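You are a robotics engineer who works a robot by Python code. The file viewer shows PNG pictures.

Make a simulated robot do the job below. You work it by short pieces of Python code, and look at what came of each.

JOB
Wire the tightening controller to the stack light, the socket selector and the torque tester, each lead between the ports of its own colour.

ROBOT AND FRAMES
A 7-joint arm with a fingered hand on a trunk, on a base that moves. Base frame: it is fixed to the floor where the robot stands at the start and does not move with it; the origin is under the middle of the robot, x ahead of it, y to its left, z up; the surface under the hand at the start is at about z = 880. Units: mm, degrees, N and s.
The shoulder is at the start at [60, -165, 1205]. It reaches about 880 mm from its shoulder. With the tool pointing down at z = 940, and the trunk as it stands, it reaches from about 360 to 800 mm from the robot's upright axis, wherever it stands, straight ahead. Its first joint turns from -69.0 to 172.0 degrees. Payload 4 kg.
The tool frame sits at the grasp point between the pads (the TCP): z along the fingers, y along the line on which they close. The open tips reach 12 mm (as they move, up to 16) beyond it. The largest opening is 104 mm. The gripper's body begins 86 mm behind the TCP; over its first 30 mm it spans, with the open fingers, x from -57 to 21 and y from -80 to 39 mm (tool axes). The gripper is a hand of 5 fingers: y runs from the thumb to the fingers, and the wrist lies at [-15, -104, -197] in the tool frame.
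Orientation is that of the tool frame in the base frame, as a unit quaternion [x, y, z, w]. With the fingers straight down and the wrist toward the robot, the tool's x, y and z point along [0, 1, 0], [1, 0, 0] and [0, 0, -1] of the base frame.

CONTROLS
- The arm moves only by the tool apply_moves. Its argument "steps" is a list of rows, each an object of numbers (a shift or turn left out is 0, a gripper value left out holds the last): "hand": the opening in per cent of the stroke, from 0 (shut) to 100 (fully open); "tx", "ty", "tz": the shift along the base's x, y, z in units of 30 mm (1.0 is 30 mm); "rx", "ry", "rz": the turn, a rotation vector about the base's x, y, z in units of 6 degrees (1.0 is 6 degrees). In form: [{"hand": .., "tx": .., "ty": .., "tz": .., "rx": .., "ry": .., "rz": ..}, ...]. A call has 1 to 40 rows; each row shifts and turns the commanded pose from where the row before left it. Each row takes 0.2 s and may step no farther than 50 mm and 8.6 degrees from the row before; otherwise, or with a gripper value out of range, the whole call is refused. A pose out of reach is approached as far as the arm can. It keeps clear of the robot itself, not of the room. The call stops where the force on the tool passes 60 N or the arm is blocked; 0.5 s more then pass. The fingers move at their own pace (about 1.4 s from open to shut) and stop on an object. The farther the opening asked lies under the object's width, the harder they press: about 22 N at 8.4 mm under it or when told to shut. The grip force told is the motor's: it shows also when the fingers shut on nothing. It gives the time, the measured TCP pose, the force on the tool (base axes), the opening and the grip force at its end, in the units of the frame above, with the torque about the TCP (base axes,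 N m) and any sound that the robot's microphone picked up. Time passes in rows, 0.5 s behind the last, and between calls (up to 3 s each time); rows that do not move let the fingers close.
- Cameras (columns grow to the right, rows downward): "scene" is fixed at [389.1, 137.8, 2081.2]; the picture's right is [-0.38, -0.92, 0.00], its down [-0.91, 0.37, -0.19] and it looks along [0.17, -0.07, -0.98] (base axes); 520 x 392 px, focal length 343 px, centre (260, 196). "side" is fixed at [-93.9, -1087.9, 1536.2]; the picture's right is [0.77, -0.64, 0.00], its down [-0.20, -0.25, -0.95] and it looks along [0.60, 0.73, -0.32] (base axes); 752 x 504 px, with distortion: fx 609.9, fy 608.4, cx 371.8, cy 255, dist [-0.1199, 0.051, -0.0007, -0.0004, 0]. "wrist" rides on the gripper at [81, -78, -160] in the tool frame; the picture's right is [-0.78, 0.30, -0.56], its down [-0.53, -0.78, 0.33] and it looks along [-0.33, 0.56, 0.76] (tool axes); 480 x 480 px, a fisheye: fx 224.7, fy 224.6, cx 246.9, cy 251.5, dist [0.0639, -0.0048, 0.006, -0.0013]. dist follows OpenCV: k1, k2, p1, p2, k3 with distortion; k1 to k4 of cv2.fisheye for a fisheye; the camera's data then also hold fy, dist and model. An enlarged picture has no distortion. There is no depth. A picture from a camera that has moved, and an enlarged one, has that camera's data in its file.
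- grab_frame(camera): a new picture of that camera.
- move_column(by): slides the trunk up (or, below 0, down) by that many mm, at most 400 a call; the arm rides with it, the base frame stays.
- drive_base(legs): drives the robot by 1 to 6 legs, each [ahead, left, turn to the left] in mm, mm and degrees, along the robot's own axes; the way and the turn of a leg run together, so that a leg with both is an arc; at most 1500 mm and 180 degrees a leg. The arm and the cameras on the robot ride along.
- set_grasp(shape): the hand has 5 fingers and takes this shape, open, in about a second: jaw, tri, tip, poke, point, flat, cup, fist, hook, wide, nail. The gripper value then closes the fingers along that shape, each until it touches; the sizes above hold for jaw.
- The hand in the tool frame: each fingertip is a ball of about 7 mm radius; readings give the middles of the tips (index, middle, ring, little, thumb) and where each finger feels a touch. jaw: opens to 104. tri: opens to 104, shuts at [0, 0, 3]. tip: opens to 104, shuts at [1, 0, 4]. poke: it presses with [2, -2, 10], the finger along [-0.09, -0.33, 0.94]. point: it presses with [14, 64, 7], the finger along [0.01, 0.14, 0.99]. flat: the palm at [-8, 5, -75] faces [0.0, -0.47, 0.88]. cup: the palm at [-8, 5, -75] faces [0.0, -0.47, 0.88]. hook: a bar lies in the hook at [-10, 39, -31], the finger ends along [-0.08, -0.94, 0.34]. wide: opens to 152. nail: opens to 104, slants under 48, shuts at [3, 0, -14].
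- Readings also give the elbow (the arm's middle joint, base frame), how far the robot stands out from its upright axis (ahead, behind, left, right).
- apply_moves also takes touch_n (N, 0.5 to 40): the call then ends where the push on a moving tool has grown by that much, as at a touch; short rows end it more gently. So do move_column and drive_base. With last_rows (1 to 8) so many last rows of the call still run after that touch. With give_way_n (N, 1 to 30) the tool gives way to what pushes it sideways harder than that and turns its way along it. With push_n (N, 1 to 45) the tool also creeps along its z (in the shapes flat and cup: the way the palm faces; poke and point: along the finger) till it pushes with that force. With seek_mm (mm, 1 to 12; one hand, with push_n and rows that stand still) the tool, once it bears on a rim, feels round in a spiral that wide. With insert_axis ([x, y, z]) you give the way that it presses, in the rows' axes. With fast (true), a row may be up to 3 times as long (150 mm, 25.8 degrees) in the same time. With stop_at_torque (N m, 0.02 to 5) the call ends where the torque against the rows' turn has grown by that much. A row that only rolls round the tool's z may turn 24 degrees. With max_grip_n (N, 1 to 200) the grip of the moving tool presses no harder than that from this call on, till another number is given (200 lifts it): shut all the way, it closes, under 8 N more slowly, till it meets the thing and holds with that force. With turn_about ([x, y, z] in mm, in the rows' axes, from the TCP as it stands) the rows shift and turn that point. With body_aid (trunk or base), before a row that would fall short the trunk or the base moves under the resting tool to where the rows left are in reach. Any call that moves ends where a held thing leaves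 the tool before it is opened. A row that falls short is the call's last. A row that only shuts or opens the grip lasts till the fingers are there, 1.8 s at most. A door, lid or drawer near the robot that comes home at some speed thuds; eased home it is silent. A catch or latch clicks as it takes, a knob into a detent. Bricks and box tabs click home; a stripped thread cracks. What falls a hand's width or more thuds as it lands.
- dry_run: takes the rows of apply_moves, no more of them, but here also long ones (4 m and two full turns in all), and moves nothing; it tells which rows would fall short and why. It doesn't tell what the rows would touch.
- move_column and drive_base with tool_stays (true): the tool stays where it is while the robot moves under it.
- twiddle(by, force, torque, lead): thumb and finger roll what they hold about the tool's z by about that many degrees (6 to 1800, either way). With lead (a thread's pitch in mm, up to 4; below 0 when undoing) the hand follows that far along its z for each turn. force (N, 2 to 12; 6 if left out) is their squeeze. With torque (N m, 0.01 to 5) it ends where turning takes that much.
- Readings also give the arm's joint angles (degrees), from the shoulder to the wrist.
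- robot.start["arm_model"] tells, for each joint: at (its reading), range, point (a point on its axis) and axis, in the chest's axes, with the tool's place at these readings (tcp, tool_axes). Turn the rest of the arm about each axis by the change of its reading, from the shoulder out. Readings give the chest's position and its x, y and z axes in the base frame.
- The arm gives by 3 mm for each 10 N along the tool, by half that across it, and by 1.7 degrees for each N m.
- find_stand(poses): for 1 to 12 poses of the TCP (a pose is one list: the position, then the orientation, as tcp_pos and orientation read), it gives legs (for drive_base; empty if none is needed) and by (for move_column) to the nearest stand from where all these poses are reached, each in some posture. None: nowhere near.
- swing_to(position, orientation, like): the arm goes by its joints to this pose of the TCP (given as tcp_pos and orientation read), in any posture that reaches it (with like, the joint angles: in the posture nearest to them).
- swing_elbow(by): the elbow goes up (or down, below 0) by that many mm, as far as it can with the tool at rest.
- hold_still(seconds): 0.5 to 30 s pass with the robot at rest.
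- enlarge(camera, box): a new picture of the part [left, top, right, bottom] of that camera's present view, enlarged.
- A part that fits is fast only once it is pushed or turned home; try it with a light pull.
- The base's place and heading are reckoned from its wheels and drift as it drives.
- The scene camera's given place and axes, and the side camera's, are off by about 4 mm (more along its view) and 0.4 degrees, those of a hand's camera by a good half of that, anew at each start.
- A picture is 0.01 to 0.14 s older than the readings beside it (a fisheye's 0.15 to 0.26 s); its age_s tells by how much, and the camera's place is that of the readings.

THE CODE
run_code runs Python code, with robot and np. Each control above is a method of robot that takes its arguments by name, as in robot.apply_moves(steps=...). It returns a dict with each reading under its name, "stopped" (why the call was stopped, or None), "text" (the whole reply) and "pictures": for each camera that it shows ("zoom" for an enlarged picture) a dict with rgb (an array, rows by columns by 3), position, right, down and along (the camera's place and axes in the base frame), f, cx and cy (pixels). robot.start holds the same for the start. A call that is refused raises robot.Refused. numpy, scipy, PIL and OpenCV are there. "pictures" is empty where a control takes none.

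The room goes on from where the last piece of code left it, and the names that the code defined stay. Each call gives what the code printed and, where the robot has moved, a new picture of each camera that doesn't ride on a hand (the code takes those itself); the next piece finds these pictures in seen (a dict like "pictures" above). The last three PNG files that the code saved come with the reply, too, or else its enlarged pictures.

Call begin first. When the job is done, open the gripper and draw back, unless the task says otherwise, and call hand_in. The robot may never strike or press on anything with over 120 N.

Request:
begin()

```text
The code runs in /workdir/runs/start0.
time_s: 0.0
tcp_pos: [607.3, -154.5, 1354.2]
orientation: [0.707, 0.707, 0.0, -0.002]
contact_force: [0.1, -0.1, 0.4]
ft_torque: [0.01, -0.04, -0.01]
width: 103.4
grasp_force: 0.0
shape: jaw
fingertips: [[6.5, 58.0, 2.6], [-11.5, 59.3, 3.9], [-27.9, 58.9, -0.8], [-43.3, 56.2, -19.1], [-0.1, -58.8, 1.6]]
joint angles: [124.5, 34.4, -83.0, 71.2, -93.9, 94.5, -143.4]
elbow: [300.3, -336.5, 1373.6]
trunk travel left (down, up): [-700.0, 210.0]
robot x, y, heading: [-1.2, 2.1, 0.2]
stands out: [683.0, 240.0, 240.0, 415.0]
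chest position: [3.1, -2.9, 1205.9]
chest axes: [[1.0, 0.0, -0.0028], [0.0, 1.0, 0.0025], [0.0028, -0.0025, 1.0]]
at 0 s; pictures: scene, side
```

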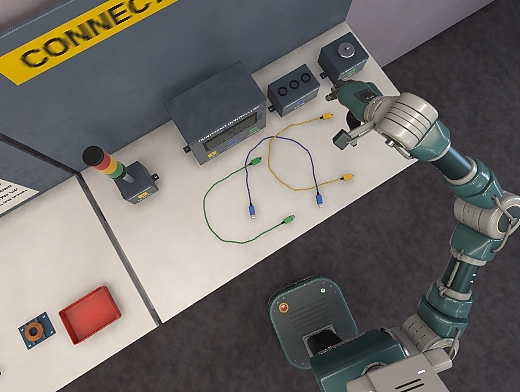

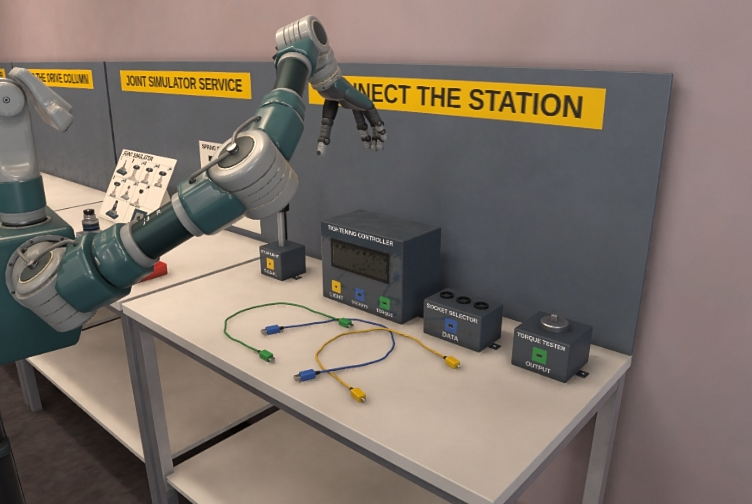

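```python
import numpy as np, cv2
from PIL import Image
print(robot.start.keys())
print(robot.start['arm_model'])
for k,v in robot.start['pictures'].items():
    print(k,{a:b for a,b in v.items() if a!='rgb'})
def sv(p,name):
    Image.fromarray(p['rgb'] if isinstance(p,dict) else p).save(name)
r=robot.enlarge(camera='scene',box=[160,60,370,270]); print(r['text']); z1=r['pictures']['zoom']; print({a:b for a,b in z1.items() if a!='rgb'}, z1['rgb'].shape)
sv(z1,'a.png')
r=robot.enlarge(camera='side',box=[200,200,480,420]); z2=r['pictures']['zoom']; sv(z2,'b.png')
r=robot.grab_frame(camera='wrist'); w=r['pictures']['wrist']; sv(w,'c.png'); print({a:b for a,b in w.items() if a!='rgb'})
```

```text
dict_keys(['stopped', 'text', 'time_s', 'tcp_pos', 'orientation', 'contact_force', 'ft_torque', 'width', 'grasp_force', 'shape', 'fingertips', 'joint angles', 'elbow', 'trunk travel left (down, up)', 'robot x, y, heading', 'stands out', 'chest position', 'chest axes', 'pictures', 'arm_model'])
{'at': [124.48, 34.35, -83.03, 71.25, -93.88, 94.53, -143.44], 'range': [[-66.0, 170.0], [-23.0, 147.0], [-147.0, 147.0], [2.0, 144.0], [-164.0, 164.0], [-115.0, 115.0], [-172.0, 172.0]], 'point': [[56.6, -92.0, 0.3], [56.6, -162.0, 0.5], [125.9, -219.5, 48.5], [295.4, -337.1, 168.8], [366.1, -292.0, 230.9], [494.4, -162.3, 349.5], [527.7, -162.5, 305.8]], 'axis': [[0.0, -1.0, 0.0025], [0.5684, -0.002, -0.8228], [0.6793, -0.5631, 0.4706], [-0.6205, -0.0982, 0.7781], [0.5895, 0.5959, 0.5453], [-0.474, 0.8018, -0.3638], [0.6055, -0.0032, -0.7959]], 'slides': [False, False, False, False, False, False, False], 'tcp': [599.7, -148.1, 152.7], 'tool_axes': [[0.0001, 1.0, -0.0039], [1.0, -0.0001, 0.0046], [0.0046, -0.0039, -1.0]]}
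scene {'position': array([ 389.1,  137.8, 2081.2]), 'right': array([-0.3804, -0.9248,  0.    ]), 'down': array([-0.9088,  0.3738, -0.1853]), 'along': array([ 0.1714, -0.0705, -0.9827]), 'f': 343.1, 'cx': 260.0, 'cy': 196.0, 'age_s': 0.028}
wrist {'position': array([ 529.9,  -74.1, 1512.2]), 'right': array([ 0.2957, -0.7768,  0.556 ]), 'down': array([-0.7778, -0.5337, -0.332 ]), 'along': array([ 0.5546, -0.3344, -0.7619]), 'f': 224.7, 'cx': 246.9, 'cy': 251.5, 'fy': 224.6, 'dist': array([ 0.0639, -0.0048,  0.006 , -0.0013]), 'model': 'fisheye', 'age_s': 0.215}
side {'position': array([  -93.9, -1087.9,  1536.2]), 'right': array([ 0.7717, -0.636 ,  0.    ]), 'down': array([-0.2048, -0.2484, -0.9468]), 'along': array([ 0.6022,  0.7306, -0.322 ]), 'f': 609.9, 'cx': 371.8, 'cy': 255.0, 'fy': 608.4, 'dist': array([-0.1199,  0.051 , -0.0007, -0.0004,  0.    ]), 'model': 'radial', 'age_s': 0.049}
1.87 times; it has an f, cx and cy of its own
{'position': array([ 389.1,  137.8, 2081.2]), 'right': array([-0.3804, -0.9248,  0.    ]), 'down': array([-0.9088,  0.3738, -0.1853]), 'along': array([ 0.1714, -0.0705, -0.9827]), 'f': 640.5, 'cx': 250.7, 'cy': 253.9, 'age_s': 0.028} (392, 520, 3)
{'position': array([ 529.9,  -74.1, 1512.2]), 'right': array([ 0.2957, -0.7768,  0.556 ]), 'down': array([-0.7778, -0.5337, -0.332 ]), 'along': array([ 0.5546, -0.3344, -0.7619]), 'f': 224.7, 'cx': 246.9, 'cy': 251.5, 'fy': 224.6, 'dist': array([ 0.0639, -0.0048,  0.006 , -0.0013]), 'model': 'fisheye', 'age_s': 0.215}
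at 0 s; pictures: a.png, b.png, c.png
```

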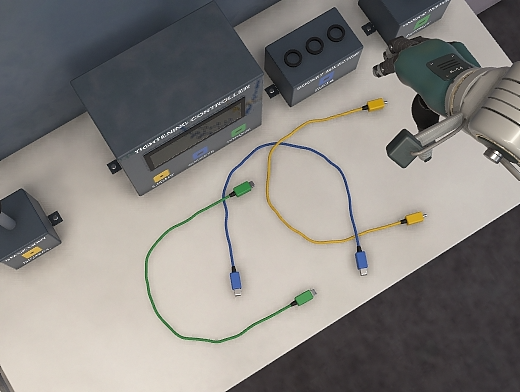

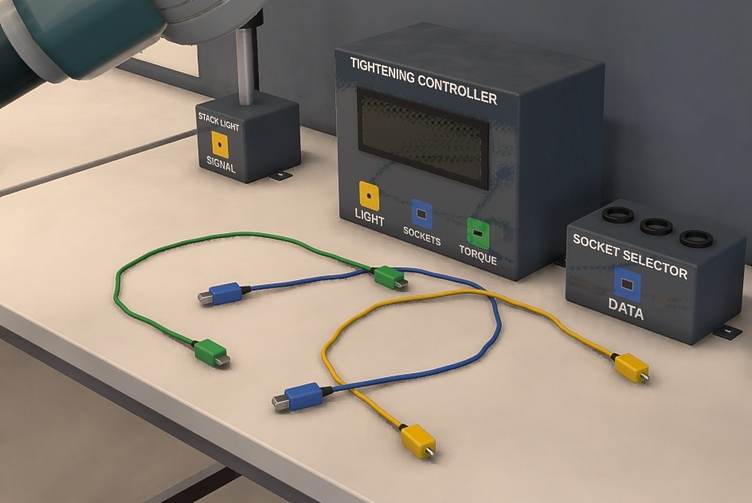

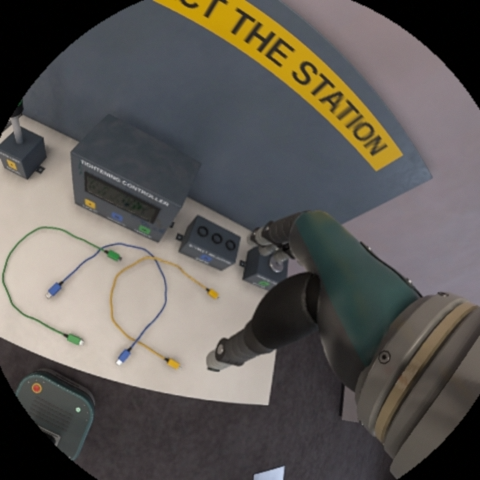

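```python
def zoom(cam,box):
    return robot.enlarge(camera=cam,box=box)['pictures']['zoom']
za=zoom('side',[315,260,440,343]); sv(za,'a.png')
zb=zoom('side',[430,300,555,383]); sv(zb,'b.png')
zc=zoom('side',[250,320,375,403]); sv(zc,'c.png')
```

```text
at 0 s; pictures: a.png, b.png, c.png
```

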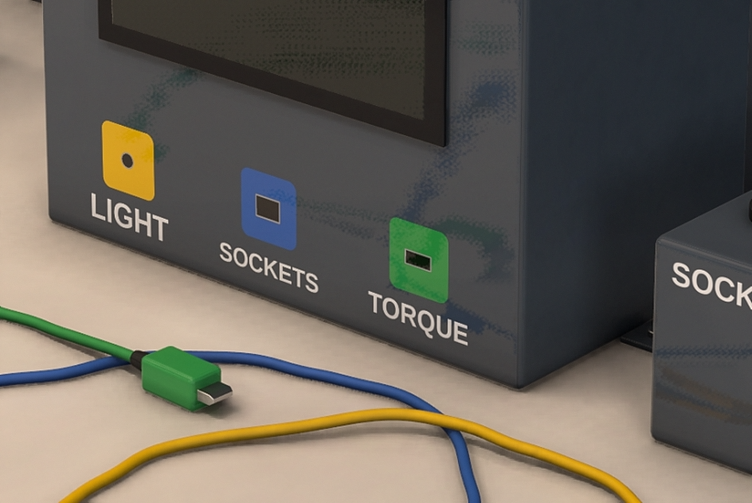

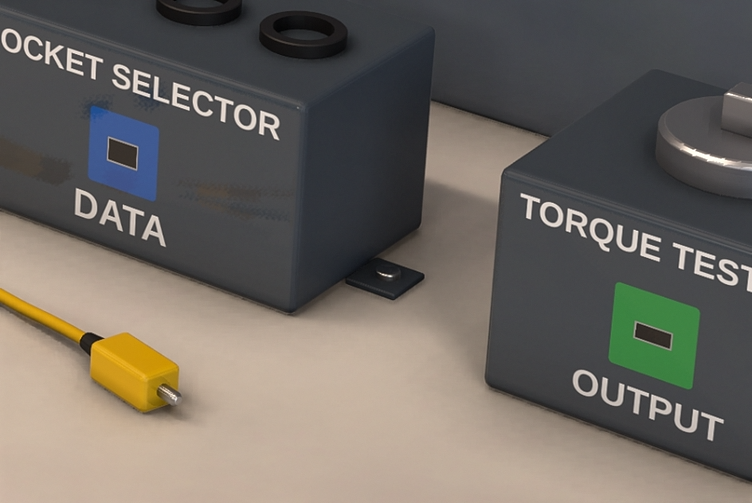

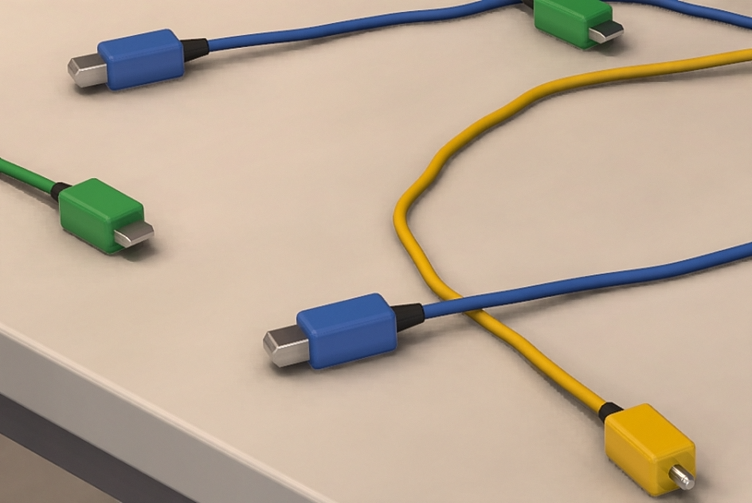

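```python
from scipy.spatial.transform import Rotation as Rot
np.set_printoptions(precision=2,suppress=True,linewidth=150)
def camR(p): 
    return np.array([p['right'],p['down'],p['along']],float).T
def ray(p,u,v):
    fx=p['f']; fy=p.get('fy',fx)
    K=np.array([[fx,0,p['cx']],[0,fy,p['cy']],[0,0,1.]])
    pt=np.array([[[u,v]]],float)
    m=p.get('model')
    if m=='fisheye':
        xd=(u-p['cx'])/fx; yd=(v-p['cy'])/fy; td=np.hypot(xd,yd); k=p['dist']; t=td
        for i in range(30):
            t=td/(1+k[0]*t**2+k[1]*t**4+k[2]*t**6+k[3]*t**8)
        d=np.array([np.sin(t)*xd/max(td,1e-9),np.sin(t)*yd/max(td,1e-9),np.cos(t)])
    elif m=='radial':
        x=cv2.undistortPoints(pt,K,np.array(p['dist']))[0,0]; d=np.array([x[0],x[1],1])
    else:
        d=np.array([(u-p['cx'])/fx,(v-p['cy'])/fy,1])
    d=camR(p)@d
    return np.array(p['position'],float),d/np.linalg.norm(d)
def proj(p,X):
    d=np.linalg.solve(camR(p),np.array(X,float)-p['position'])
    fx=p['f']; fy=p.get('fy',fx); m=p.get('model')
    if m=='fisheye':
        r=np.hypot(d[0],d[1]); t=np.arctan2(r,d[2]); k=p['dist']
        td=t*(1+k[0]*t**2+k[1]*t**4+k[2]*t**6+k[3]*t**8)
        return np.array([p['cx']+fx*td*d[0]/r,p['cy']+fy*td*d[1]/r])
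    x,y=d[0]/d[2],d[1]/d[2]
    if m=='radial':
        k1,k2,p1,p2,k3=p['dist']; r2=x*x+y*y; s=1+k1*r2+k2*r2**2+k3*r2**3
        x,y=x*s+2*p1*x*y+p2*(r2+2*x*x), y*s+p1*(r2+2*y*y)+2*p2*x*y
    return np.array([p['cx']+fx*x,p['cy']+fy*y])
def tri(*obs):
    A=np.zeros((3,3));b=np.zeros(3);rs=[]
    for p,u,v in obs:
        o,d=ray(p,u,v); M=np.eye(3)-np.outer(d,d); A+=M;b+=M@o; rs.append((o,M))
    X=np.linalg.solve(A,b)
    return X,np.array([np.linalg.norm(M@(X-o)) for o,M in rs])
def onz(p,u,v,z):
    o,d=ray(p,u,v); return o+d*(z-o[2])/d[2]
def onplane(p,u,v,P0,n):
    o,d=ray(p,u,v); return o+d*np.dot(np.array(P0)-o,n)/np.dot(d,n)
sc=robot.start['pictures']['scene']; sd=robot.start['pictures']['side']
for n,a,b in [('Yc',(162,176),(369,196)),('Bc',(200,153),(422,213)),('Gc',(239,130),(478,234)),('Bs',(327,79),(627,284)),('Ys',(32,253),(220,145)),
   ('g1',(243,189),(388,277)),('g2',(304,297),(210,352)),('b1',(236,281),(226,293)),('b2',(362,260),(303,396)),('y1',(376,105),(631,367)),('y2',(414,219),(418,440))]:
    print(n,tri((z1,*a),(z2,*b)))
for uv in [(160,324),(300,232),(78,178),(371,58)]:
    print(onz(sc,*uv,880))
s1=zoom('scene',[180,100,267,166]); sv(s1,'a.png')
s2=zoom('scene',[240,165,360,250]); sv(s2,'b.png')
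s3=zoom('scene',[265,55,365,130]); sv(s3,'c.png')
```

```text
Yc (array([796.01, 149.99, 927.34]), array([5.12, 5.12]))
Bc (array([811.03,  67.22, 927.65]), array([5.29, 5.29]))
Gc (array([824.89, -17.95, 926.19]), array([4.05, 4.05]))
Bs (array([ 856.69, -215.19,  926.94]), array([4.5, 4.5]))
Ys (array([750.65, 422.63, 927.44]), array([6.64, 6.64]))
g1 (array([723.63,  15.78, 891.66]), array([4.06, 4.06]))
g2 (array([486.12,  -9.85, 891.58]), array([3.37, 3.37]))
b1 (array([564.27,  95.26, 891.66]), array([5.5, 5.5]))
b2 (array([ 509.04, -138.97,  891.52]), array([3.5, 3.5]))
y1 (array([ 783.05, -293.31,  890.56]), array([3.73, 3.73]))
y2 (array([ 544.51, -264.39,  890.46]), array([4.17, 4.17]))
[324.26 524.37 880.  ]
[427.09 -28.92 880.  ]
[908.68 632.19 880.  ]
[ 936.5  -550.04  880.  ]
at 0 s; pictures: a.png, b.png, c.png
```

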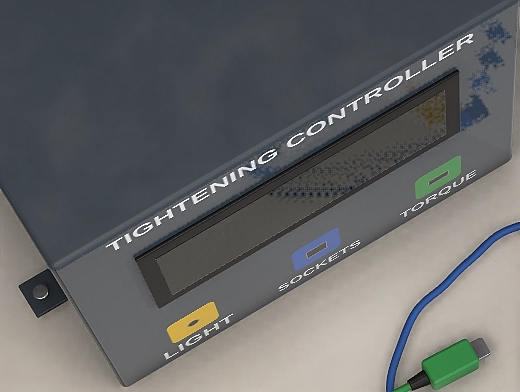

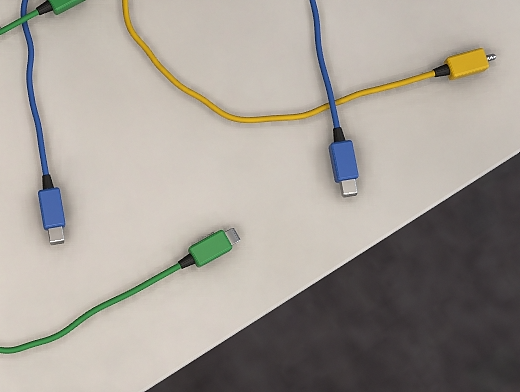

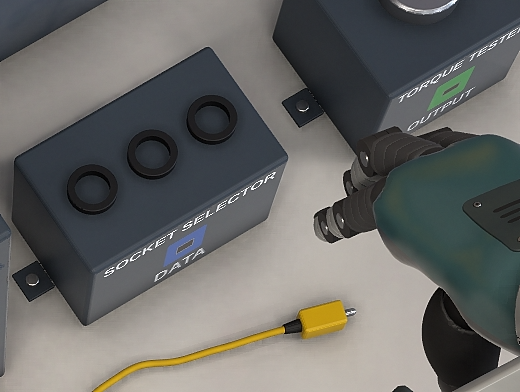

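```python
last=robot.start
def show(r):
    global last
    last=r
    print('t',r['time_s'],'stop',r['stopped'],'pos',r['tcp_pos'],'q',r['orientation'],'F',r['contact_force'],'T',r['ft_torque'],'w',r['width'],'g',r['grasp_force'],'J',r['joint angles'])
ims=[]
for shp in ['tri','tip','nail']:
    r=robot.set_grasp(shape=shp); print(shp,r['fingertips'],r['width'])
    for h in [40,17,0]:
        r=robot.apply_moves(steps=[{'hand':h}]); print(h,r['fingertips'],r['width'])
        if h==17:
            ims.append((zoom('side',[270,20,450,200])['rgb'],robot.grab_frame(camera='wrist')['pictures']['wrist']['rgb']))
print(r['text'])
sv(np.hstack([a[:,150:600] for a,b in ims]),'a.png'); sv(np.hstack([b for a,b in ims]),'b.png')
last=r
```

```text
tri [[9.3, 57.7, 3.2], [-9.4, 58.0, 4.5], [-24.7, -8.4, -49.8], [-37.4, -9.3, -56.1], [-0.1, -58.8, 1.6]] 102.2
40 [[9.1, 28.2, 4.1], [-8.4, 26.5, 3.6], [-25.4, -7.0, -55.5], [-37.4, -8.9, -61.8], [0.3, -29.6, 3.0]] 41.1
17 [[8.5, 16.1, 4.0], [-9.6, 16.2, 3.7], [-24.3, -7.6, -54.5], [-35.6, -8.4, -61.6], [0.2, -15.1, 2.9]] 17.8
0 [[8.9, 2.3, 3.2], [-8.5, 3.3, 3.0], [-24.4, -6.9, -57.9], [-35.5, -7.5, -62.8], [-0.1, -2.4, 2.1]] 0.3
tip [[2.0, 53.2, 4.4], [-9.7, -5.6, -45.7], [-23.7, -6.1, -56.6], [-36.0, -7.9, -62.4], [-0.7, -54.9, 3.9]] 94.7
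40 [[-0.6, 27.7, 4.3], [-9.2, -4.5, -47.6], [-25.0, -7.2, -54.8], [-35.4, -8.2, -62.5], [-0.2, -27.4, 2.7]] 39.8
17 [[0.1, 15.3, 3.4], [-8.6, -4.2, -46.8], [-25.0, -7.2, -54.8], [-35.4, -8.2, -62.5], [0.0, -17.0, 3.0]] 14.9
0 [[0.6, 5.4, 4.4], [-8.6, -4.2, -46.8], [-25.0, -7.2, -54.8], [-35.4, -8.2, -62.5], [0.2, -6.7, 2.6]] 0.0
nail [[-0.3, 55.6, 3.4], [-8.6, -4.2, -46.8], [-25.1, -7.5, -56.1], [-35.4, -8.2, -62.5], [-0.7, -55.8, 2.7]] 94.9
40 [[0.9, 27.5, -13.7], [-8.2, -4.2, -46.5], [-25.5, -6.6, -54.7], [-35.9, -7.3, -61.4], [0.5, -28.8, -14.8]] 41.4
17 [[2.8, 14.4, -14.0], [-8.5, -3.7, -46.7], [-24.8, -6.8, -56.7], [-36.3, -7.9, -61.4], [2.9, -16.1, -15.1]] 16.4
0 [[4.1, 4.5, -13.1], [-8.5, -3.7, -46.7], [-24.8, -6.8, -56.7], [-36.3, -7.9, -61.4], [2.2, -7.6, -13.9]] 0.0
time_s: 18.4
tcp_pos: [607.0, -154.6, 1355.2]
orientation: [0.707, 0.707, 0.0, -0.002]
contact_force: [0.0, 0.6, 0.3]
mean force: [0.18, -0.08, 0.06]
ft_torque: [-0.01, 0.02, -0.02]
width: 0.0
grasp_force: 11.5
shape: nail
fingertips: [[4.1, 4.5, -13.1], [-8.5, -3.7, -46.7], [-24.8, -6.8, -56.7], [-36.3, -7.9, -61.4], [2.2, -7.6, -13.9]]
joint angles: [124.6, 34.3, -83.0, 71.3, -93.8, 94.7, -143.2]
elbow: [299.4, -338.2, 1372.6]
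joints allow a turn about the tool's z of: [90.0, -20.0]
trunk travel left (down, up): [-700.0, 210.0]
robot x, y, heading: [-1.2, 2.1, 0.2]
stands out: [656.0, 240.0, 240.0, 415.0]
chest position: [3.0, -2.9, 1205.9]
chest axes: [[1.0, 0.0, -0.0028], [0.0, 1.0, 0.0025], [0.0028, -0.0025, 1.0]]
at 18 s; pictures: scene, side, a.png, b.png
```

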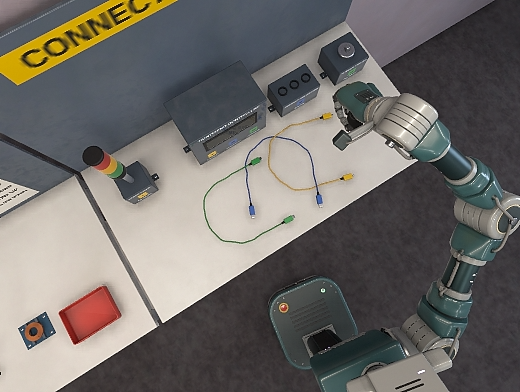

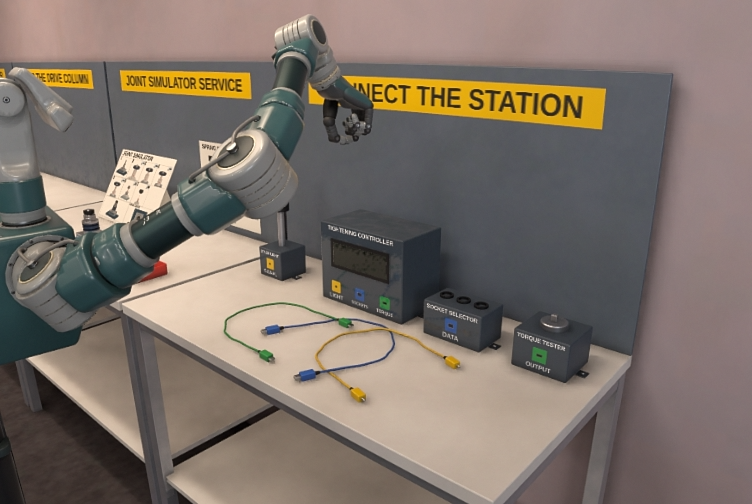

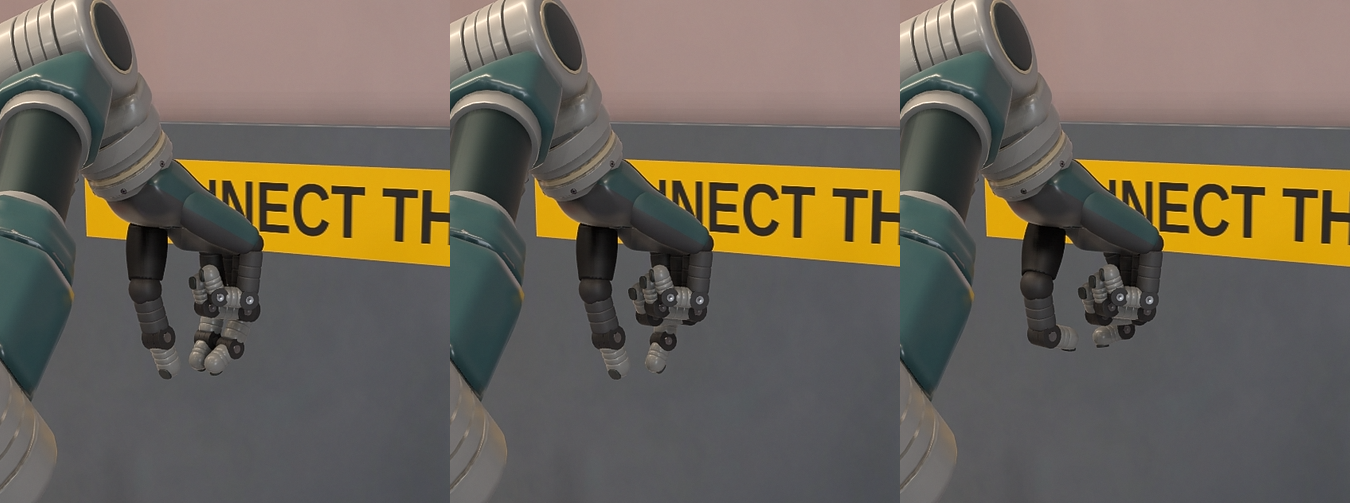

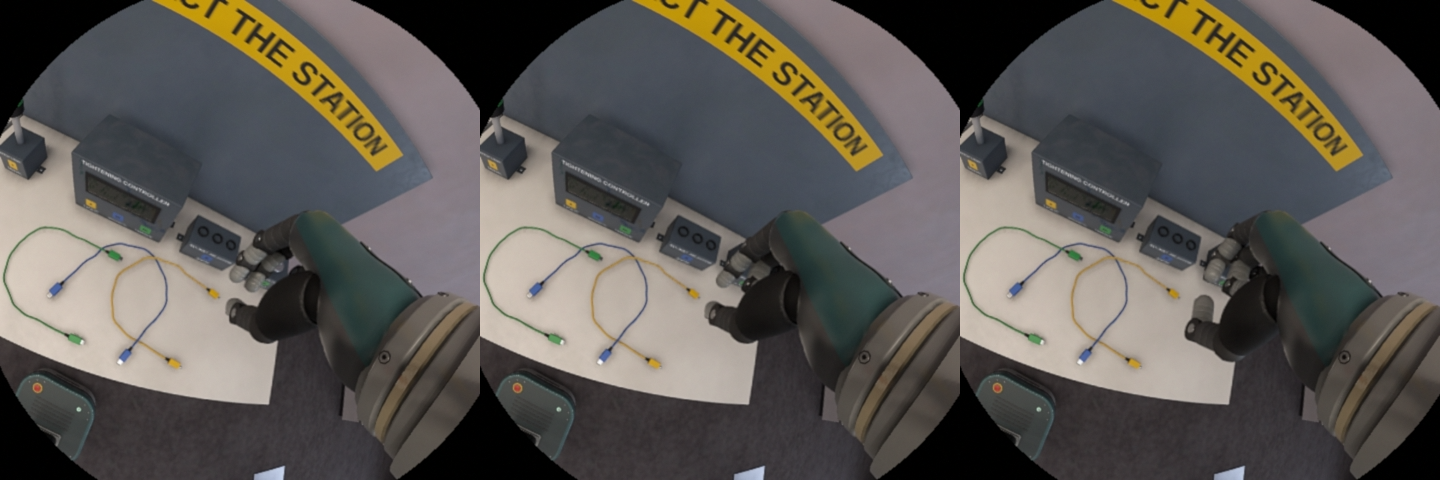

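```python
r=robot.set_grasp(shape='tri'); last=r
am=robot.start['arm_model']
AT=np.array(am['at']);RG=np.array(am['range']);PT=np.array(am['point']);AX=np.array(am['axis']);AX/=np.linalg.norm(AX,axis=1)[:,None]
T0=np.array(am['tcp']);R0=Rot.from_matrix(np.array(am['tool_axes']).T).as_matrix()
def rod(a,t):
    K=np.array([[0,-a[2],a[1]],[a[2],0,-a[0]],[-a[1],a[0],0]]); return np.eye(3)+np.sin(t)*K+(1-np.cos(t))*K@K
def fk(q,ch):
    cp,cR=ch
    R=cR.copy();t=cp.copy();pts=[];axs=[]
    for i in range(7):
        pts.append(R@PT[i]+t);axs.append(R@AX[i])
        Ri=rod(AX[i],np.radians(q[i]-AT[i])); ti=PT[i]-Ri@PT[i]
        t=R@ti+t;R=R@Ri
    return R@T0+t,R@R0,np.array(pts),np.array(axs)
def chest(r=None):
    r=r or last
    return np.array(r['chest position'],float),np.array(r['chest axes'],float).T
def mkchest(x,y,z,h): return np.array([x,y,z],float),Rot.from_euler('z',h,degrees=True).as_matrix()
MID=RG.mean(1);HALF=(RG[:,1]-RG[:,0])/2
def ik(P,R,q0,ch,it=80,null=0.0):
    q=np.array(q0,float)
    for k in range(it):
        p,Rr,pts,axs=fk(q,ch)
        e=np.r_[(P-p)/300,Rot.from_matrix(R@Rr.T).as_rotvec()]
        J=np.vstack([np.cross(axs,p-pts).T/300,axs.T])
        if np.linalg.norm(e)<1e-3 and (null==0 or k>it//2): break
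        Ji=J.T@np.linalg.inv(J@J.T+1e-3*np.eye(6))
        dq=Ji@e
        if null and k<it//2:
            s=(q-MID)/HALF
            dq+=(np.eye(7)-Ji@J)@(-null*s**5)
        m=np.abs(dq).max()
        if m>0.3:dq*=0.3/m
        q=np.clip(q+np.degrees(dq),RG[:,0],RG[:,1])
    return q,np.linalg.norm(e)
def ori(yaw,tilt=0,roll=0):
    # tool x heading yaw, z down; tilt>0: fingers lean forward (hand back); roll about plug axis
    B=np.array([[1,0,0],[0,-1,0],[0,0,-1.]])
    return Rot.from_euler('z',yaw,degrees=True).as_matrix()@Rot.from_euler('x',roll,degrees=True).as_matrix()@Rot.from_euler('y',-tilt,degrees=True).as_matrix()@B
print(ori(0,20))
print(fk(last['joint angles'],chest())[0],last['tcp_pos'])
rng=np.random.default_rng(0)
def sols(P,R,ch,n=24):
    out=[]
    for i in range(n):
        q,e=ik(np.array(P,float),R,rng.uniform(RG[:,0],RG[:,1]),ch,null=0.3)
        if e<3e-3 and not any(np.abs(q-o).max()<25 for o in out): out.append(q)
    out.sort(key=lambda q:-np.min(HALF-np.abs(q-MID)))
    return out
import time;t0=time.time()
for name,P,yaw in [('Gc',(795,-23,930),10),('g1',(723,16,892),-85),('g2',(486,-10,892),-85),('b1',(564,95,892),166),('b2',(509,-139,892),166)]:
    for q in sols(P,ori(yaw,12),chest(),16):
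        pts=fk(q,chest())[2]
        print(name,q.round(0),'marg',np.min(HALF-np.abs(q-MID)).round(0),'elb',pts[3].round(0),'wr',pts[5].round(0))
print(time.time()-t0)
```

```text
[[ 0.94  0.    0.34]
 [ 0.   -1.    0.  ]
 [ 0.34  0.   -0.94]]
[ 602.15 -150.64 1357.46] [607.1, -154.6, 1355.2]
g2 [  89.    6. -112.   63.  -59.  102.   53.] marg 13.0 elb [ 399. -183. 1190.] wr [ 585.   55. 1082.]
g2 [  86.    7. -106.   63.  116. -105. -125.] marg 10.0 elb [ 398. -189. 1174.] wr [ 585.   55. 1082.]
b1 [ 58.  13. -54.  69.  79. -75. -31.] marg 36.0 elb [ 349. -223. 1036.] wr [ 593.  -20. 1082.]
b1 [ 72.  18. -81.  69. -78.  59. 149.] marg 23.0 elb [ 374. -252. 1107.] wr [ 593.  -20. 1082.]
b2 [  84.   52. -102.   88.  -55.   55.  127.] marg 45.0 elb [ 282. -422. 1177.] wr [ 538. -254. 1082.]
b2 [ 64.  52. -73.  88. -71.  66. 134.] marg 38.0 elb [ 265. -420. 1112.] wr [ 538. -254. 1082.]
b2 [ 49.  46. -50.  88.  97. -78. -43.] marg 37.0 elb [ 254. -400. 1055.] wr [ 538. -254. 1082.]
b2 [104. -22. 135.  88.  92.  86.  45.] marg 1.0 elb [ 375.  -54. 1272.] wr [ 538. -254. 1082.]
3.7243263721466064
at 19 s; pictures: scene, side
```

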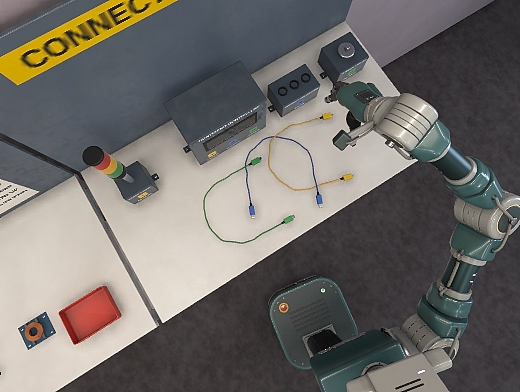

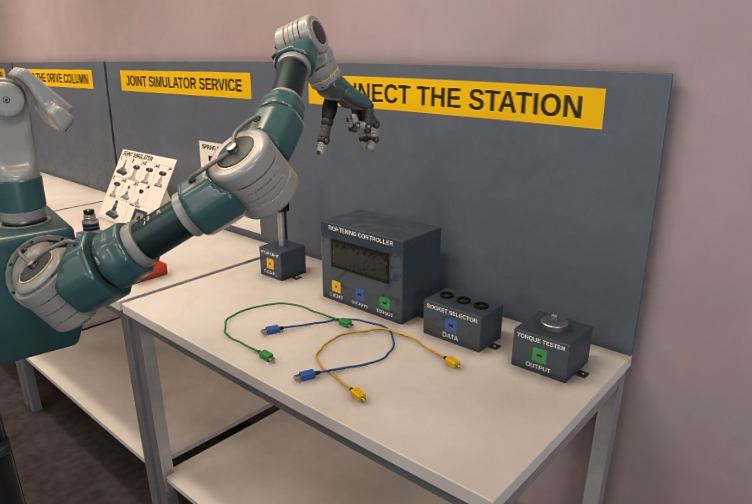

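```python
def marg(q): return np.min(HALF-np.abs(q-MID))
f1=[np.array([100,30,-90,70,-70,90,j]) for j in(-120,-50,50,130)]
def best(P,R,ch,seeds):
    b=None
    for s in seeds:
        q,e=ik(np.array(P,float),R,s,ch,it=50,null=0.4)
        if e<3e-3 and (b is None or marg(q)>marg(b)): b=q
    return b
t0=time.time()
for name,u,yaw,z,sd_ in [('ins',790,0,930,1),('g2',480,-95,892,2),('y1',720,-105,892,2),('b',520,-204,892,3)]:
  for cz in (1205,1300,1400):
    row=[]
    for dv in (-200,-100,0,100,200,300,400,500):
        q=best((u,0,z),ori(yaw,12),mkchest(125,dv,cz,0),[f1[sd_]])
        row.append('  --' if q is None else '%4d'%marg(q))
    print(name,cz,''.join(row), None if q is None else q.round(0))
print(time.time()-t0)
ims=[]
for n,b in [('a',[70,180,170,280]),('b',[170,205,290,325])]:
    p=zoom('wrist',b); sv(p,n+'.png'); print({a:b for a,b in p.items() if a!='rgb'})
```

```text
ins 1205   --  --  17  21  23  27  33  41 [  87.   48. -103.   54. -122.   73.  -70.]
ins 1300   --  --  14  26  29  34  38  41 [  77.   43. -103.   44. -123.   64.  -67.]
ins 1400   --  --  --  23  36  37  37  -- None
g2 1205    7  24  25  23  18  12   8   6 [  84.   75. -105.   84.  -90.  109.   19.]
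g2 1300    4  23  27  25  22  19  17  17 [  69.   68. -100.   76.  -92.   98.   17.]
g2 1400   --  18  28  28  27  26  26  26 [ 55.  58. -97.  59. -93.  88.  13.]
y1 1205   --  --  --  --  --  --  --  -- None
y1 1300   --  --  --  --  --  --  --  -- None
y1 1400   --  --  --  --  --  --  --  -- None
b 1205    0   1  --  10  31  42  45  31 [ 63.  81. -81.  62. -47.  83.  90.]
b 1300    7  12   8  17  40  50  52  37 [ 52.  72. -81.  51. -43.  78.  80.]
b 1400   14  20  18  30  54  65  55  20 [ 45.  55. -80.  22. -39.  81.  65.]
2.11357045173645
{'position': array([ 528.1,  -73.4, 1514.5]), 'right': array([ 0.3 , -0.78,  0.55]), 'down': array([-0.78, -0.53, -0.33]), 'along': array([ 0.55, -0.33, -0.76]), 'f': 762.8, 'cx': 750.3, 'cy': 333.0, 'age_s': 0.201}
{'position': array([ 528.1,  -73.4, 1514.5]), 'right': array([ 0.3 , -0.78,  0.55]), 'down': array([-0.78, -0.53, -0.33]), 'along': array([ 0.55, -0.33, -0.76]), 'f': 849.0, 'cx': 309.7, 'cy': 183.7, 'age_s': 0.201}
at 19 s; pictures: a.png, b.png
```

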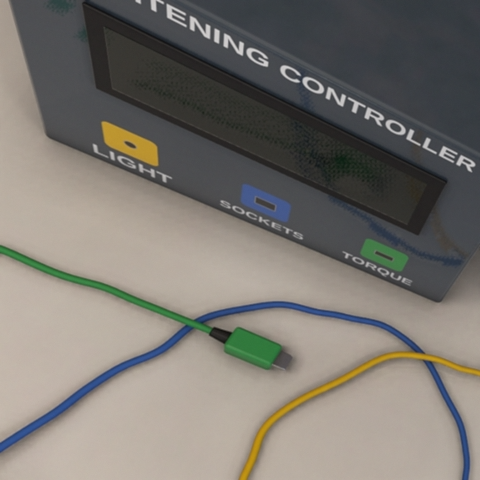

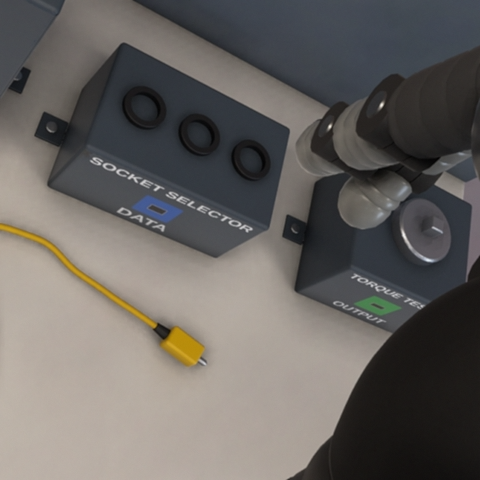

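```python
def pose(r=None):
    r=r or last
    return np.array(r['tcp_pos'],float),Rot.from_quat(r['orientation']).as_matrix()
def rows_to(P0,R0_,P1,R1,step=30,astep=6,hand=None,nmin=1):
    d=np.array(P1,float)-P0; rv=Rot.from_matrix(R1@R0_.T).as_rotvec(degrees=True)
    n=int(max(nmin,np.ceil(np.linalg.norm(d)/step),np.ceil(np.linalg.norm(rv)/astep)))
    row={'tx':d[0]/n/30,'ty':d[1]/n/30,'tz':d[2]/n/30,'rx':rv[0]/n/6,'ry':rv[1]/n/6,'rz':rv[2]/n/6}
    row={k:float(v) for k,v in row.items()}
    if hand is not None: row['hand']=hand
    return [dict(row) for i in range(n)]
def go(P,R=None,step=30,astep=6,hand=None,quiet=False,**kw):
    global last
    P0,R0_=pose()
    if R is None:R=R0_
    rows=rows_to(P0,R0_,P,R,step,astep,hand)
    for i in range(0,len(rows),40):
        r=robot.apply_moves(steps=rows[i:i+40],**kw); last=r
        if r['stopped']: break
    if not quiet or r['stopped']: show(r)
    return r
def dry(P,R=None):
    P0,R0_=pose()
    if R is None:R=R0_
    r=robot.dry_run(steps=rows_to(P0,R0_,P,R)); print(r['text']); return r
n10=np.array([np.cos(np.radians(10)),np.sin(np.radians(10)),0]); 
for uv in [(335,50),(520,80),(519,281),(340,218),(567,226),(697,255),(692,344),(567,300),(196,106),(247,112),(246,183),(199,170)]:
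    X=onplane(z2,*uv,n10*809,n10); print(uv,X,'v',X@[-n10[1],n10[0],0])
Rd=ori(90)
dry((640,0,1080),Rd)
```

```text
(335, 50) [ 787.62  192.   1102.34] v 52.31841943558257
(520, 80) [ 835.09  -77.19 1119.57] v -221.02475089752969
(519, 281) [835.69 -80.56 889.76] v -224.45391806578806
(340, 218) [787.72 191.46 889.59] v 51.767252567139096
(567, 226) [ 846.45 -141.61  972.27] v -286.4381700743649
(697, 255) [ 873.51 -295.1   984.53] v -442.2992285580299
(692, 344) [ 873.64 -295.82  887.59] v -443.0341240015281
(567, 300) [ 846.95 -144.45  887.34] v -289.3246650995538
(196, 106) [741.89 451.37 977.78] v 315.6806454961351
(247, 112) [759.51 351.46 991.17] v 214.2348488725854
(246, 183) [757.95 360.29 892.21] v 223.20138131460692
(199, 170) [741.52 453.46 887.05] v 317.8096191737877
every row is in reach
fingertips at the last pose, as now bent (base frame): [[696.0, 11.0, 1075.0], [695.0, -7.0, 1076.0], [632.0, -23.0, 1135.0], [631.0, -35.0, 1141.0], [581.0, 2.0, 1077.0]]
at 19 s; pictures: scene, side
```

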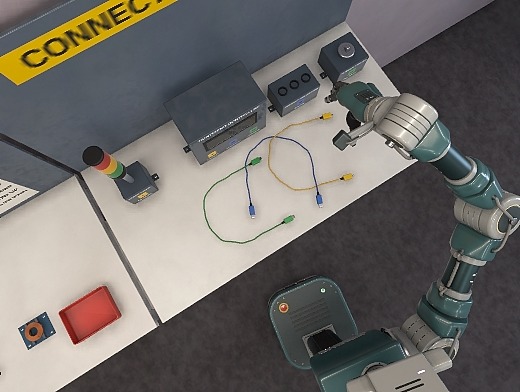

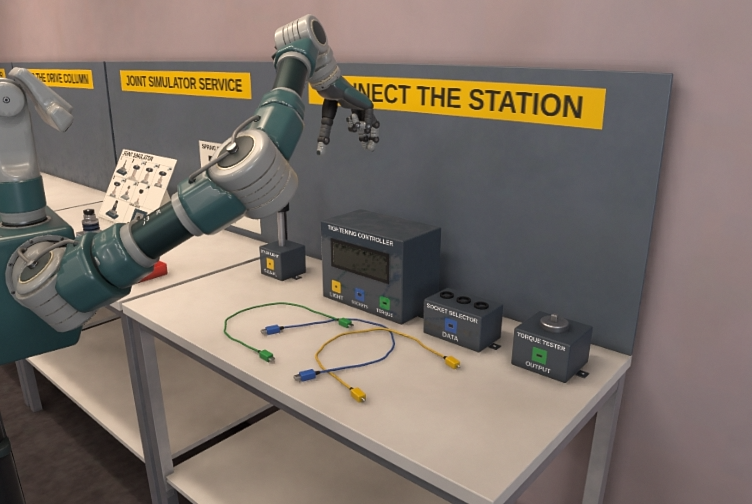

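```python
r=go((600,-20,1060),Rd,hand=100)
def wf():
    return robot.grab_frame(camera='wrist')['pictures']['wrist']
W=wf(); sv(W,'a.png')
LOG=[]
def wz(X,half=22,cam='wrist',tag=None,ref=None):
    p0=ref or (W if cam=='wrist' else {'side':sd,'scene':sc}[cam])
    u,v=proj(p0,X); h,w_=p0['rgb'].shape[:2]; hx=half*w_/h
    b=[u-hx,v-half,u+hx,v+half]
    b=[int(round(x)) for x in b]
    p=zoom(cam,b); p['tcp']=pose(); p['tag']=tag; LOG.append(p); p['id']=len(LOG)-1
    return p
P={'Yc':(796,150,927),'Bc':(811,67,927),'Gc':(825,-18,927),'Bs':(857,-215,927),'Ys':(750,422,927),'g1':(723,16,891),'g2':(486,-10,891),'b1':(564,95,891),'b2':(509,-139,891),'y1':(783,-293,891),'y2':(544,-264,891)}
def mont(ps,name,cols=3):
    ims=[p['rgb'].copy() if isinstance(p,dict) else p for p in ps]
    for p,im in zip(ps,ims):
        if isinstance(p,dict) and 'id' in p: cv2.putText(im,'%d %s'%(p['id'],p['tag']),(5,20),0,0.6,(255,0,0),2)
    while len(ims)%cols: ims.append(np.zeros_like(ims[0]))
    sv(np.vstack([np.hstack(ims[i:i+cols]) for i in range(0,len(ims),cols)]),name)
ps=[wz(P[k],25,tag=k) for k in ['Yc','Bc','Gc','g1','b1','g2']]
mont(ps,'b.png')
print([(p['f'],p['cx'],p['cy']) for p in ps])
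```

```text
t 22.7 stop None pos [600.1, -18.3, 1061.6] q [0.707, 0.707, 0.0, -0.002] F [-0.3, -0.7, -0.5] T [0.0, 0.0, -0.01] w 97.9 g 0.1 J [100.9, 30.8, -94.8, 99.8, -115.9, 76.6, -107.0]
[(1591.3, 952.5, 1004.6), (1790.6, 631.1, 862.8), (1790.6, 288.8, 653.9), (1790.6, 666.5, 352.3), (1365.8, 1287.4, -85.2), (1275.3, 960.2, -668.7)]
at 23 s; pictures: scene, side, a.png, b.png
```

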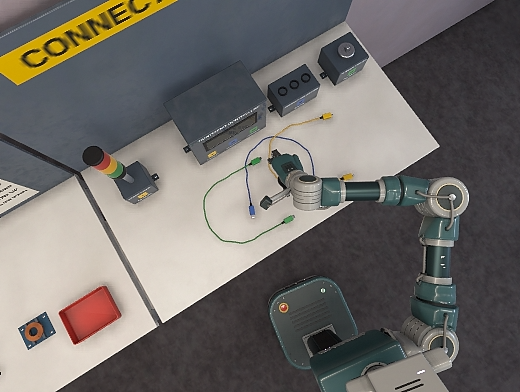

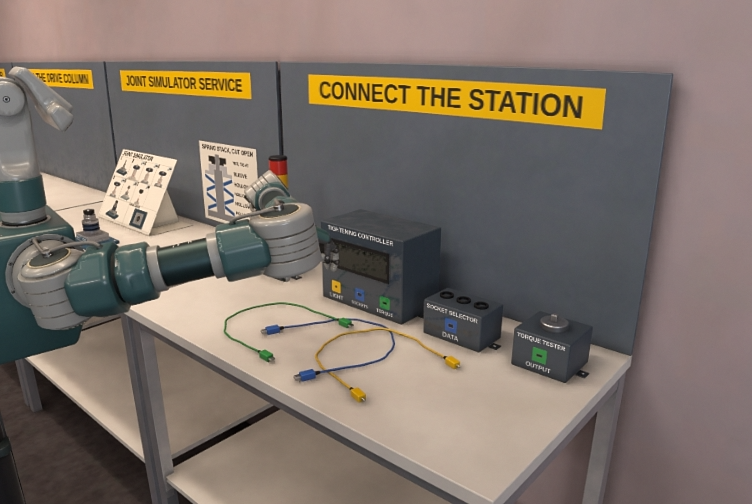

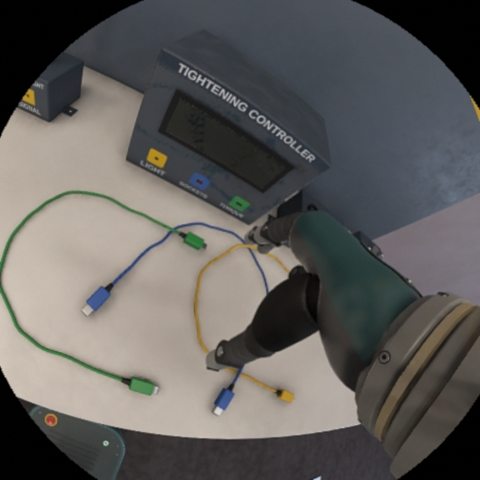

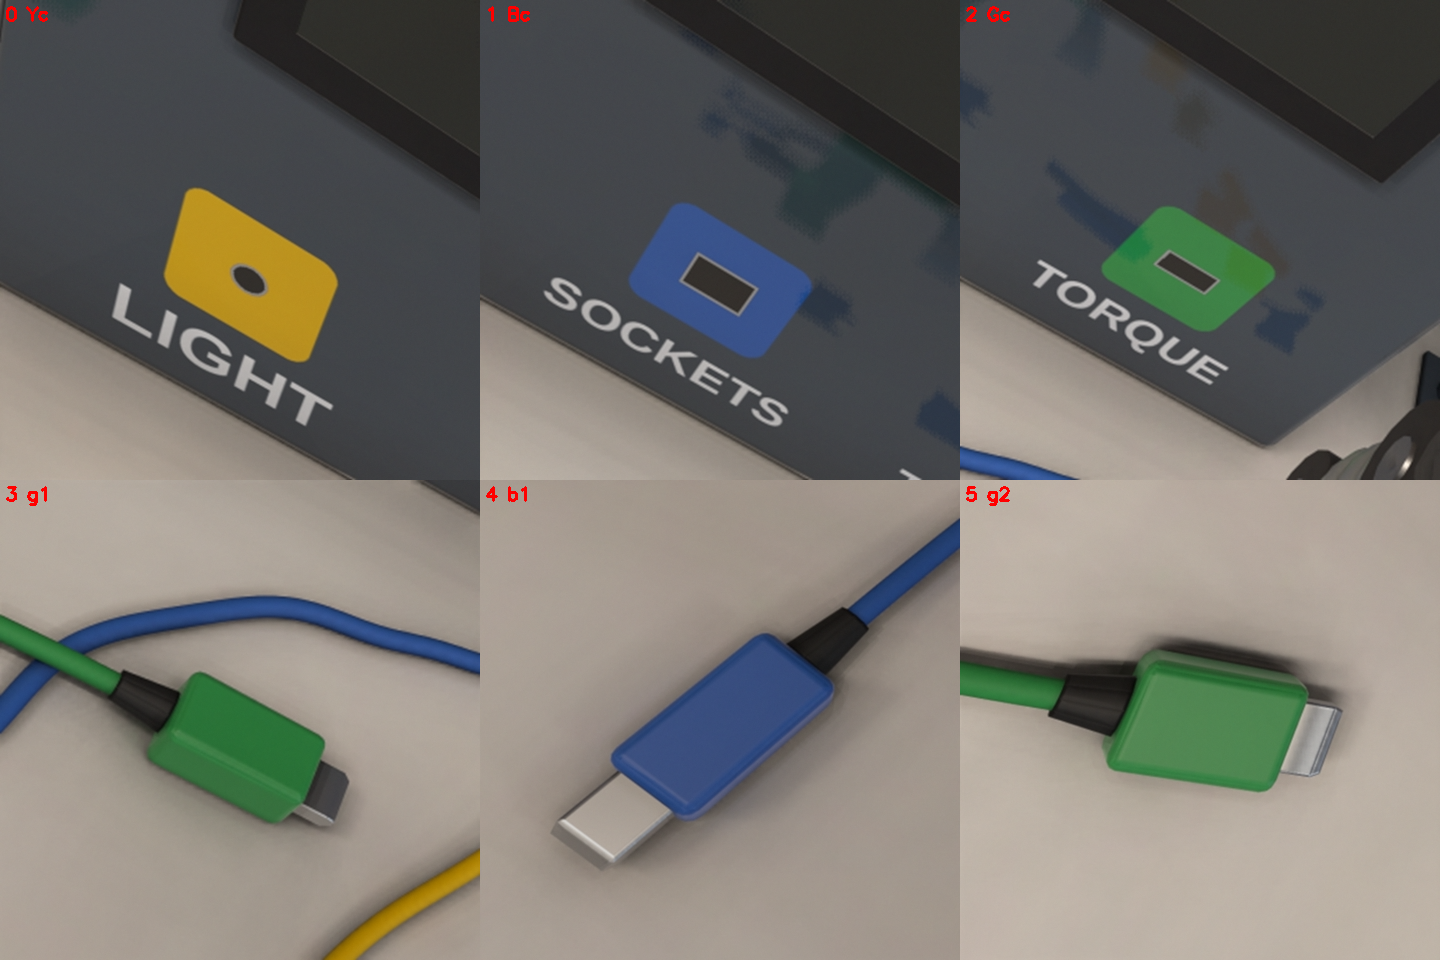

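```python
def survey(keys,half=25):
    global W
    W=wf(); out=[]
    for k in keys:
        uv=proj(W,P[k])
        if np.hypot(uv[0]-246.9,uv[1]-251.5)<235 and min(uv)>half and max(uv)<480-half: out.append(wz(P[k],half,tag=k))
    return out
allp=[]
allp+=survey(['b2','y2'])
r=go((580,-260,1010),ori(90)); a=survey(['Yc','Bc','Gc','Bs','g1','g2','b2','y1']); W1=W
r=go((640,-400,1010),ori(75)); b=survey(['Gc','Bs','y1','y2','b2']); W2=W
sv(np.hstack([W1['rgb'],W2['rgb']]),'a.png')
mont(allp+a+b,'b.png',4)
```

```text
t 25.0 stop None pos [580.0, -262.1, 1007.4] q [0.707, 0.708, 0.003, 0.001] F [-0.5, 0.4, 0.0] T [-0.02, 0.01, 0.04] w 97.9 g 0.0 J [94.3, 66.0, -96.3, 107.0, -116.3, 60.2, -131.2]
t 26.7 stop None pos [639.6, -399.9, 1009.3] q [0.793, 0.61, -0.005, 0.002] F [0.2, -0.2, -0.2] T [0.03, -0.01, -0.04] w 97.9 g 0.1 J [94.4, 64.6, -95.0, 83.1, -111.2, 59.4, -140.3]
at 27 s; pictures: scene, side, a.png, b.png
```

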